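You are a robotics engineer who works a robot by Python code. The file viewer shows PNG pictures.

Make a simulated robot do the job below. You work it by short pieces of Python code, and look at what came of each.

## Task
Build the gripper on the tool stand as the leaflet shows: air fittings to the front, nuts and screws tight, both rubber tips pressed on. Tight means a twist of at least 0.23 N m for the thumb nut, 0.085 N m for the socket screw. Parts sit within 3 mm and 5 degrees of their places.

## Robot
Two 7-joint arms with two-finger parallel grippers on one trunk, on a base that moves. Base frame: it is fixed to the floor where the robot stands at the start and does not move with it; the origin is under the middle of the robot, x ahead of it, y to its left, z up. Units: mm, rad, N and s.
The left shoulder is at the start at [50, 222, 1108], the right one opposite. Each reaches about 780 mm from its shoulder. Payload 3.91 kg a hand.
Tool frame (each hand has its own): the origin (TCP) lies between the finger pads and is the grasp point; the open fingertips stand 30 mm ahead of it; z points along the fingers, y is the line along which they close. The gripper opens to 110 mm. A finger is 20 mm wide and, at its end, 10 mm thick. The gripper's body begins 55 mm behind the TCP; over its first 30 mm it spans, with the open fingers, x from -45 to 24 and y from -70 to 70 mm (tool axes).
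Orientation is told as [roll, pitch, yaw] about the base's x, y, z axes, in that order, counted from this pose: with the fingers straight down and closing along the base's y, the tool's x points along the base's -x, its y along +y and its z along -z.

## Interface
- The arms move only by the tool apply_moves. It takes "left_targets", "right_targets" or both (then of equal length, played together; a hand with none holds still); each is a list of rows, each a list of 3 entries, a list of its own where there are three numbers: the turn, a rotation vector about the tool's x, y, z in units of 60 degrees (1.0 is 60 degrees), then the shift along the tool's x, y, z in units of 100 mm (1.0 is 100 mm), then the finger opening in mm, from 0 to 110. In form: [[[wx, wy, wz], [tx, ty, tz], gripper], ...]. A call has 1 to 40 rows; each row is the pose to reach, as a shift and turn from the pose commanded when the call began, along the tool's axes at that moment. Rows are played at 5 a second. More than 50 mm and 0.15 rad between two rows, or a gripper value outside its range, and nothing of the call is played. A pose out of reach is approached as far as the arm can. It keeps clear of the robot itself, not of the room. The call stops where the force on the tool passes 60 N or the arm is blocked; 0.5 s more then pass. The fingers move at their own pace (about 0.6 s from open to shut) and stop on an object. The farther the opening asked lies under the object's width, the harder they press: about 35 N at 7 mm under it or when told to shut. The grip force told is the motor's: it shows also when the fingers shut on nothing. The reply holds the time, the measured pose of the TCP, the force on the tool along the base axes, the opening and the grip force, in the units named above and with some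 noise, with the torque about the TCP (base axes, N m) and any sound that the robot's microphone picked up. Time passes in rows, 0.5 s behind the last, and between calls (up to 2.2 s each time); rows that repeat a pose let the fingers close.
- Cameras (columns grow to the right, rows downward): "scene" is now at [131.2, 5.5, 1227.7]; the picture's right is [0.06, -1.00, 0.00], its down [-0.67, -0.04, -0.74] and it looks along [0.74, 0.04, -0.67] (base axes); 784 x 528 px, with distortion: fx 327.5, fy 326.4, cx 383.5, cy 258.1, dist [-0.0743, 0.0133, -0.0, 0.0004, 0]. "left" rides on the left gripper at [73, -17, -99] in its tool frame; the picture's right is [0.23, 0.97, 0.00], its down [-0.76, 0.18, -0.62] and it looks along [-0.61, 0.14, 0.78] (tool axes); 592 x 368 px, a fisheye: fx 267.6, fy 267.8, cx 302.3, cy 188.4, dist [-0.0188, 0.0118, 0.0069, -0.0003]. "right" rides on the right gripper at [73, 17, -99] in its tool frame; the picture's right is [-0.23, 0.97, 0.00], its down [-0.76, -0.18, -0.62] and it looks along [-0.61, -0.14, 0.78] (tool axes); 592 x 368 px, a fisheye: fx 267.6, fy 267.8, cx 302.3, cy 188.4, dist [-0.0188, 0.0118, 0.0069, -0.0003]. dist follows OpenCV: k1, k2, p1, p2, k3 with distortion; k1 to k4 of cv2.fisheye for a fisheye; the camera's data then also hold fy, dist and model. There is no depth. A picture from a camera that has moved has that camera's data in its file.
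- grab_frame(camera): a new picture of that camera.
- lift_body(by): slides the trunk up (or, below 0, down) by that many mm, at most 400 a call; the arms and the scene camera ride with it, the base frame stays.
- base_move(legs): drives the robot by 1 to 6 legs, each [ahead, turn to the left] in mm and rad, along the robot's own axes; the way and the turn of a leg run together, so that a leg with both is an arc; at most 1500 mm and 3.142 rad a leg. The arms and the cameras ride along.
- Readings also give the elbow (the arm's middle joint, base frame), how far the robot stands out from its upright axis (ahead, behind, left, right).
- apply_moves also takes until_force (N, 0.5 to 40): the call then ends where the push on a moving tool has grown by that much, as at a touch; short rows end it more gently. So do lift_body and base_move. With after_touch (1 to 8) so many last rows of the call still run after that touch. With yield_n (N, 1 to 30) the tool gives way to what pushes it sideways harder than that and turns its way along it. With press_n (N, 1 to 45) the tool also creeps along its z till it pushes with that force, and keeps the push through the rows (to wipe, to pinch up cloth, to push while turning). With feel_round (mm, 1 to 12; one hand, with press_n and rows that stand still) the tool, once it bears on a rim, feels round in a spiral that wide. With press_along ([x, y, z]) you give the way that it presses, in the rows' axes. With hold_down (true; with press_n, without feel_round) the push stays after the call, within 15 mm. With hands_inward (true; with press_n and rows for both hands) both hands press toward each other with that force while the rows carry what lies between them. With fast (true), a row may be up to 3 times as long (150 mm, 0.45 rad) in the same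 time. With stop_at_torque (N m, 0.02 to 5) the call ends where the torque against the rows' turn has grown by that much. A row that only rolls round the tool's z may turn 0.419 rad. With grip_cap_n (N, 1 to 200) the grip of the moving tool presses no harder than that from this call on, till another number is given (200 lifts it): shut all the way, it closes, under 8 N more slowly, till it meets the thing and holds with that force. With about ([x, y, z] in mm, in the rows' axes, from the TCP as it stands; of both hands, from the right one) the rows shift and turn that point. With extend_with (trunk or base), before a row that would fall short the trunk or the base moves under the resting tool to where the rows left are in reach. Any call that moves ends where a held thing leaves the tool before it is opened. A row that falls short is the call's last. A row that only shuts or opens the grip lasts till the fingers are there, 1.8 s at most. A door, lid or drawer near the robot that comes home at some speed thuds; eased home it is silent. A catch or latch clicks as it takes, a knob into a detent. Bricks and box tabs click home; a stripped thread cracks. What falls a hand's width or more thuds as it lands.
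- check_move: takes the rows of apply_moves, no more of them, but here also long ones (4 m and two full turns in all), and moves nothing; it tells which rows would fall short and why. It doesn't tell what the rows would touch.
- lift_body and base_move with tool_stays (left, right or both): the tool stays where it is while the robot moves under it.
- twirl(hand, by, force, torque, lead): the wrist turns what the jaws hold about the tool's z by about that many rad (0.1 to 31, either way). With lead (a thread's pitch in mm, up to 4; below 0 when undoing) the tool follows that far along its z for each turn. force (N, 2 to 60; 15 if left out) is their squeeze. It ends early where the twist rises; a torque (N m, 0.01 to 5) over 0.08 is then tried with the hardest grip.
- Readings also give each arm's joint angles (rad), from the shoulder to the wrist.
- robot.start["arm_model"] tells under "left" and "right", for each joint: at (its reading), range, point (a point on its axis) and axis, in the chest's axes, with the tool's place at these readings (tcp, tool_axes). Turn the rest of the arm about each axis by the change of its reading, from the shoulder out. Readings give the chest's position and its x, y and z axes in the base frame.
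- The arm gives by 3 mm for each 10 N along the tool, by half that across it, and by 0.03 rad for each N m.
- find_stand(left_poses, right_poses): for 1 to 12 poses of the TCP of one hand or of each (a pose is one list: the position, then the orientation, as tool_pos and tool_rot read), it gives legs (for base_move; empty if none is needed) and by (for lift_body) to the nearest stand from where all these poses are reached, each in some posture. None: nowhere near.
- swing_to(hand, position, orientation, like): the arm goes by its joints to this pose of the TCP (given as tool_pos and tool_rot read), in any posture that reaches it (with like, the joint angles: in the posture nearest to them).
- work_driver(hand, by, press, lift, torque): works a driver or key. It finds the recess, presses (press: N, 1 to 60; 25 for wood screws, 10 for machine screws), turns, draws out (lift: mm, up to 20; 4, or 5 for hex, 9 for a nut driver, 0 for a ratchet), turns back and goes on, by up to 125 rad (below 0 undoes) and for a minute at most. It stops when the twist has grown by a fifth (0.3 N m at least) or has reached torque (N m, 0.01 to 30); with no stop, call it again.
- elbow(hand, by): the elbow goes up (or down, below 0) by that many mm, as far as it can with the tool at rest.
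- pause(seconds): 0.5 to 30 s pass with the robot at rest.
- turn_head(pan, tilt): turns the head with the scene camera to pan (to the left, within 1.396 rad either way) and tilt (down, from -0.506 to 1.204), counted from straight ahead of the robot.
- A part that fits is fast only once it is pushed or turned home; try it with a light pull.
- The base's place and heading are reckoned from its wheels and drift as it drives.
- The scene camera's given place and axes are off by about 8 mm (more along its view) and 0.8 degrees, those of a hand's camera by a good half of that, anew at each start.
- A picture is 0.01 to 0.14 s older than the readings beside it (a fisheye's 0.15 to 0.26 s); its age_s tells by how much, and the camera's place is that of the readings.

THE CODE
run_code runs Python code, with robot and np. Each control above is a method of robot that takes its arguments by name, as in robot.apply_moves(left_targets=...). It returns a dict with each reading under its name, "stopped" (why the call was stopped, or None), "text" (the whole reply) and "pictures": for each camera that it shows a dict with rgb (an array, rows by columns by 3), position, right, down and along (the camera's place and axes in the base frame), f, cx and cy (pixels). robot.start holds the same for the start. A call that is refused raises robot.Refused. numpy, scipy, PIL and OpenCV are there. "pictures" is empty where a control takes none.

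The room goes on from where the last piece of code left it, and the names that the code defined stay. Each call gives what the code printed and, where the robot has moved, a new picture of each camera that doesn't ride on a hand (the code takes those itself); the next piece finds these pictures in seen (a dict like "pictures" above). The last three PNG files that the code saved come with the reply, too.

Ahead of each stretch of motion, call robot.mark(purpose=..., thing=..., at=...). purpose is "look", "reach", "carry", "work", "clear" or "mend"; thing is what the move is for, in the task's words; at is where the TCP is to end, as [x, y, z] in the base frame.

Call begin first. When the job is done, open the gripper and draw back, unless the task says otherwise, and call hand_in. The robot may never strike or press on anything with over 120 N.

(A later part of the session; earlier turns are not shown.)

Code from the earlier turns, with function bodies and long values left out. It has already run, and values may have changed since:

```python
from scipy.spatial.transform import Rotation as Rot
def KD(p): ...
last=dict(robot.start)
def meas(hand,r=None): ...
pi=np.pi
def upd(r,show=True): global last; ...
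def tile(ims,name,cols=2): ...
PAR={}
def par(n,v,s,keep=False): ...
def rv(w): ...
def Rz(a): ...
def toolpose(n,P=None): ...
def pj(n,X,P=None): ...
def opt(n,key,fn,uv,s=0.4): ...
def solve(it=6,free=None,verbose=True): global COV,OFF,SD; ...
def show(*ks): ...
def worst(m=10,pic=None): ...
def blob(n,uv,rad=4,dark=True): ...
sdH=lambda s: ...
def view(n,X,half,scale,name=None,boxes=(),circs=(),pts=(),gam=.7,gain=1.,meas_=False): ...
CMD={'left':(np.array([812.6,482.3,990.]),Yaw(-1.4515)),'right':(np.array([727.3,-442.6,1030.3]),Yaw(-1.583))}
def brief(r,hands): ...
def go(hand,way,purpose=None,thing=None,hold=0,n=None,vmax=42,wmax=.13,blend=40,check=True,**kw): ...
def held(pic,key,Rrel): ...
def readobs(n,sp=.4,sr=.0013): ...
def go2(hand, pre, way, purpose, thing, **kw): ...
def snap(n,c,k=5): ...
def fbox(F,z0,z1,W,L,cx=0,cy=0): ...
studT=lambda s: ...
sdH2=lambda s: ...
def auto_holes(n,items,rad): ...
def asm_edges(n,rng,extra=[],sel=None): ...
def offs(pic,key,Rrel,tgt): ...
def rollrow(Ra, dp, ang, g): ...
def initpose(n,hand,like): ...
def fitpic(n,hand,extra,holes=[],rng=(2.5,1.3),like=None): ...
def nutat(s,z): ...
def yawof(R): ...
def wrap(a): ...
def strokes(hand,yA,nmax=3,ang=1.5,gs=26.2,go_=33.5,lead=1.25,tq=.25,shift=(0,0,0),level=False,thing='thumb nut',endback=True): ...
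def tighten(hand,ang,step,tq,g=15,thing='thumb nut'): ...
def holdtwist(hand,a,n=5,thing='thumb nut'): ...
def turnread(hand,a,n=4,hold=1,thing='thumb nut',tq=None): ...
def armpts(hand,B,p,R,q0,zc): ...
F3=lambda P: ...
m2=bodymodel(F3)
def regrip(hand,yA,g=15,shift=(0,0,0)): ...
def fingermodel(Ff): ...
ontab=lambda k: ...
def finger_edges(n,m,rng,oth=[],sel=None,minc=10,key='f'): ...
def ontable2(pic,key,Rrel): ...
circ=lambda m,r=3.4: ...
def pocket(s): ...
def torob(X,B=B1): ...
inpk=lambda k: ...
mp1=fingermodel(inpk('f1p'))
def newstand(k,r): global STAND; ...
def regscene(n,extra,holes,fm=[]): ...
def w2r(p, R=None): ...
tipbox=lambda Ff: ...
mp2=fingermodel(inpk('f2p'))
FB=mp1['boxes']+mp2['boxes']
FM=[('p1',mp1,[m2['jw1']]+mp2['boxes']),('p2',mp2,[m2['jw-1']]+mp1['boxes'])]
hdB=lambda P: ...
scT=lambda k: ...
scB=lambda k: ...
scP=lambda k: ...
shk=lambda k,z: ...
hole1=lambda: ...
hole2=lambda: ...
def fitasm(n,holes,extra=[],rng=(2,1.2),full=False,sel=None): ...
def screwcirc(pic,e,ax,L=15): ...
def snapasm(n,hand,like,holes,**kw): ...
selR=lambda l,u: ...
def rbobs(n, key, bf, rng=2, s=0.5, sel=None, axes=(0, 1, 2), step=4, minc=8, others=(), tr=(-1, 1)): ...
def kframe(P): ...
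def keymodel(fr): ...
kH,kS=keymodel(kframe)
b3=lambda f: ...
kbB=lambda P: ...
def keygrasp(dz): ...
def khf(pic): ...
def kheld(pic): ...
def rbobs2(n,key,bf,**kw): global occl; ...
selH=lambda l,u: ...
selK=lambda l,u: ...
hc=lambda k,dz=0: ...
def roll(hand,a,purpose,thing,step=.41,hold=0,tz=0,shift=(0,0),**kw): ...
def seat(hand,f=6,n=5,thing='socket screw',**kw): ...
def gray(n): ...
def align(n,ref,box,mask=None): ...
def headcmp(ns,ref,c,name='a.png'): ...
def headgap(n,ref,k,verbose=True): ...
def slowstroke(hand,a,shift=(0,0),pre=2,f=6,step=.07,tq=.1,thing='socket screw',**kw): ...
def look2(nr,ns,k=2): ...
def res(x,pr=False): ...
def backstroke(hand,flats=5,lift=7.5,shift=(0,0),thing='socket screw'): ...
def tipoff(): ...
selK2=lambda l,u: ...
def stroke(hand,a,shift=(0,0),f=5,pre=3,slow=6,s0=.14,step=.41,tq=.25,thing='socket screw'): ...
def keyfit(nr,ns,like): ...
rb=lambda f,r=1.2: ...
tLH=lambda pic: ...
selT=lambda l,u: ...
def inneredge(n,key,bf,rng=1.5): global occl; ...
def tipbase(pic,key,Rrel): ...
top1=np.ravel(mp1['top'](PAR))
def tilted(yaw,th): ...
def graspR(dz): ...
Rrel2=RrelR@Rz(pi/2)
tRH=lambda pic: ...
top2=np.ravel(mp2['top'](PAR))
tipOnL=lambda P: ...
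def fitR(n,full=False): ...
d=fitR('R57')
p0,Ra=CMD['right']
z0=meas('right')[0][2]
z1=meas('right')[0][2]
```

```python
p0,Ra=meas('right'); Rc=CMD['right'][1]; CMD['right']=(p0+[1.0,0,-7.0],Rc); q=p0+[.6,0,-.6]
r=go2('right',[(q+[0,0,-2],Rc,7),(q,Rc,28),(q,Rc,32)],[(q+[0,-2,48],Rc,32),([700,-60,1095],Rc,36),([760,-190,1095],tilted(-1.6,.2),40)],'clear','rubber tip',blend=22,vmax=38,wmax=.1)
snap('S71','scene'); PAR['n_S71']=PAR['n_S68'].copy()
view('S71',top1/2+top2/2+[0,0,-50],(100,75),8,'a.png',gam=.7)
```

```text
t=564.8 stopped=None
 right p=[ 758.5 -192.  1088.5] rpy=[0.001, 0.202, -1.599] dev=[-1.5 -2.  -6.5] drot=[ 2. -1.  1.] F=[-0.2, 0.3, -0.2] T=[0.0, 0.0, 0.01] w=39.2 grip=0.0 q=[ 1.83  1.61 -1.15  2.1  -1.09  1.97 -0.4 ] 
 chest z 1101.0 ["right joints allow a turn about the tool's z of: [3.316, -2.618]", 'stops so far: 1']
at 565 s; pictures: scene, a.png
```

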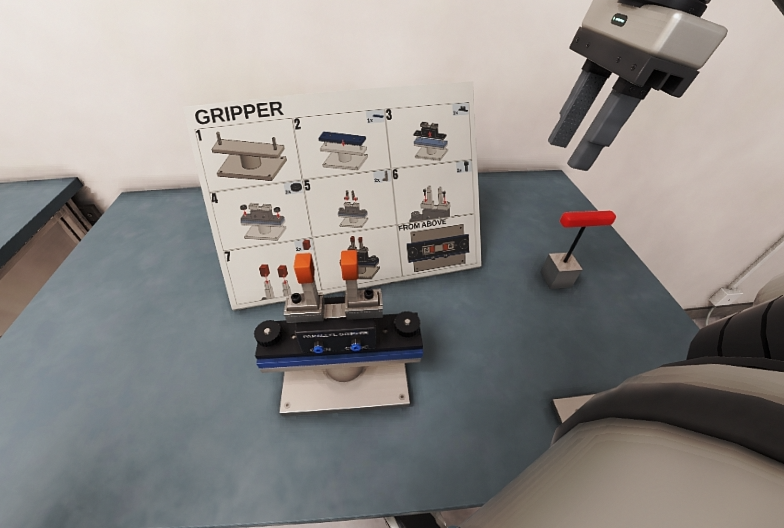

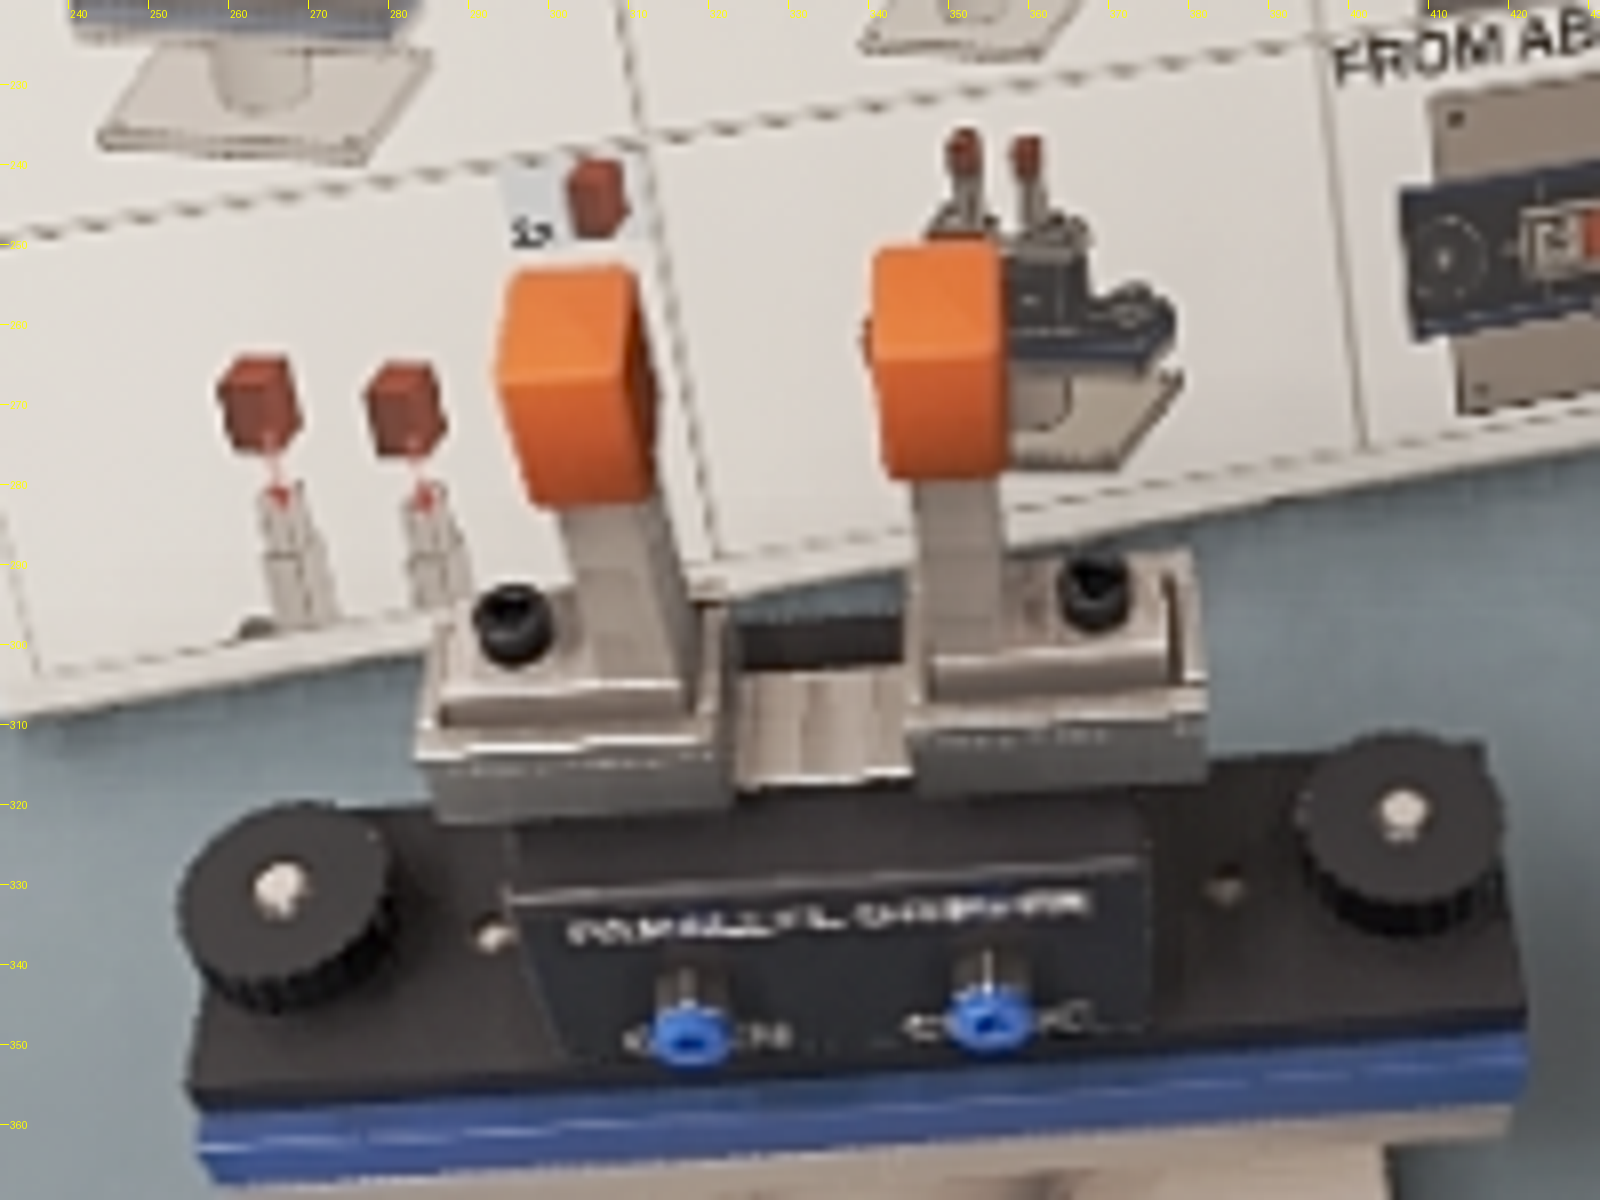

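```python
par('tRp',[0,0,0],np.array([.3,1,3])); par('tLp',[0,0,0],np.array([.3,1,3]))
tipOnR=lambda P:fbox((np.ravel(mp2['top'](P))-[0,0,17.5]+P['tRp'],Rz(P['f2p'][2]-pi)),0,P['tp_d'][2],P['tp_d'][0],P['tp_d'][1])
auto_holes('S71',[('sL',sdH(1)),('sR',sdH(-1))],4)
for g in(2,1.2):
    asm_edges('S71',g,FB+[tipOnL,tipOnR])
    for key,m,oth in FM: finger_edges('S71',m,g,oth+[tipOnL,tipOnR],key=key)
    rbobs2('S71','tipOnL',rb(tipOnL),rng=g,step=3); rbobs2('S71','tipOnR',rb(tipOnR),rng=g,step=3); solve(3,verbose=False)
show('tLp','tRp','stand','plate2','body3','f1p','f2p'); print('finger feet from body middle',[np.round(Rz(-PAR['body3'][2])[:2,:2]@(PAR[k][:2]-PAR['body3'][:2]),1) for k in('f1p','f2p')])
tile([view('S71',top1/2+top2/2+[0,0,-25],(55,45),8,None,[tipOnL,tipOnR,mp1['foot'],mp2['foot']],gam=.7),view('S71',(435,240),(55,45),8,None,gam=.8),view('S71',np.array([810,-296,885.]),(55,45),8,None,[b3(kH),kbB],gam=.7),view('S67',PAR['hold'][:2].tolist()+[805],(55,45),8,None,[hdB],gam=.7)],'a.png',2)
print(last['left_gripper_width'],last['right_gripper_width'],last['left_tool_pos'],last['right_tool_pos'])
```

```text
sL [-0.1 -0.3]; sR [ 0.1 -0.3]; tLp [-0.379  0.046 -0.769] +- [0.135 0.113 0.293]
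tRp [ 0.047  0.265 -0.107] +- [0.295 0.15  0.428]
stand [667.7043  62.5241   0.0289] +- [0.162 0.173 0.001]
plate2 [667.856  62.656   0.031] +- [0.253 0.225 0.002]
body3 [668.035  61.665   0.022] +- [0.158 0.183 0.001]
f1p [667.775  98.346   0.025] +- [0.167 0.2   0.002]
f2p [669.193  24.749   3.16 ] +- [0.168 0.211 0.004]
finger feet from body middle [array([ 0.6, 36.7]), array([  0.3, -36.9])]
33.9 39.2 [416.7, 440.6, 982.4] [758.5, -192.0, 1088.5]
at 565 s; pictures: a.png
```

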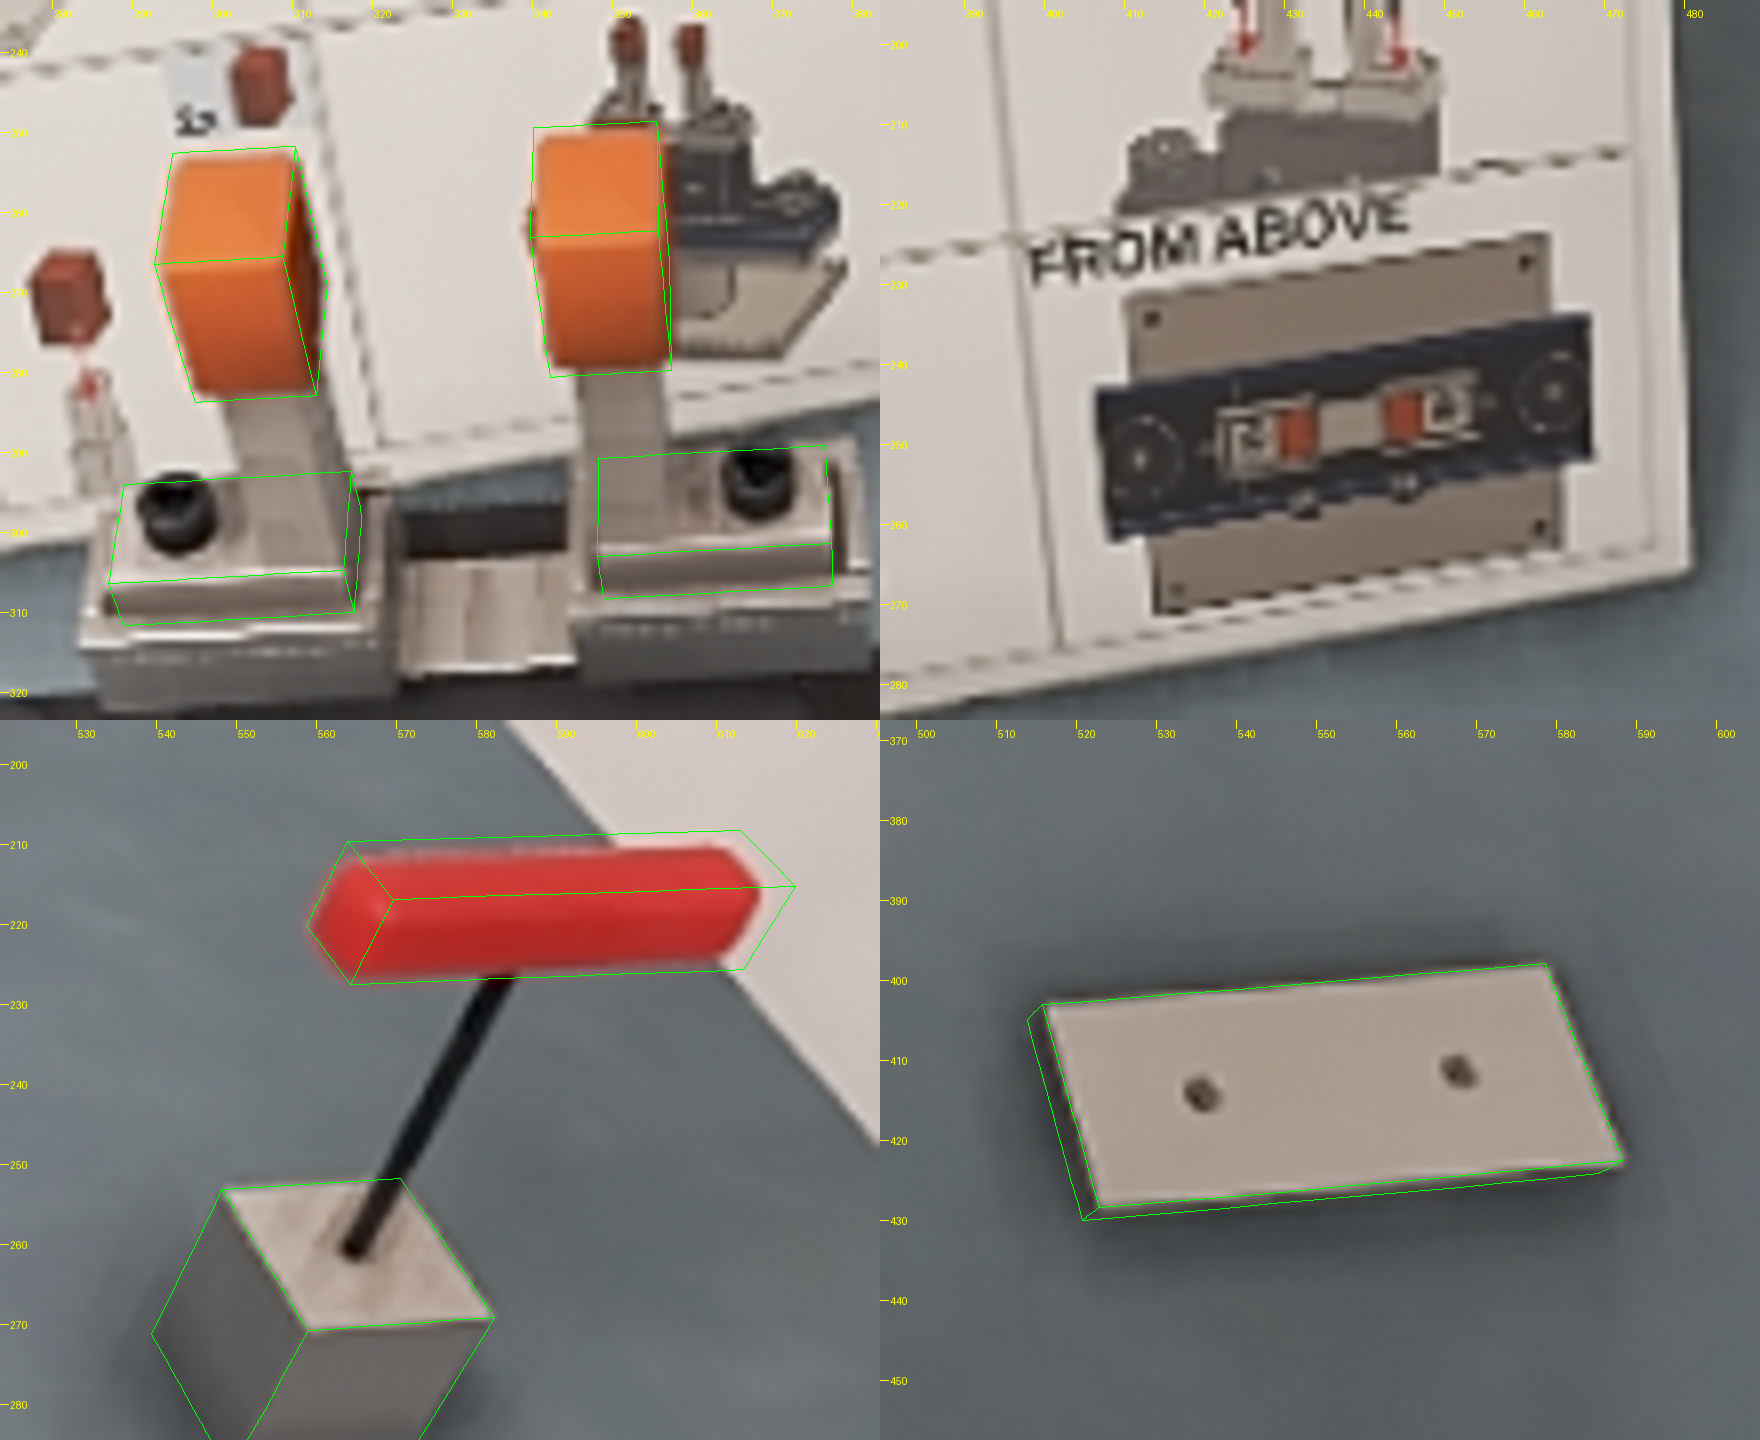

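Request:
hand_in()

```text
Handed in.
```

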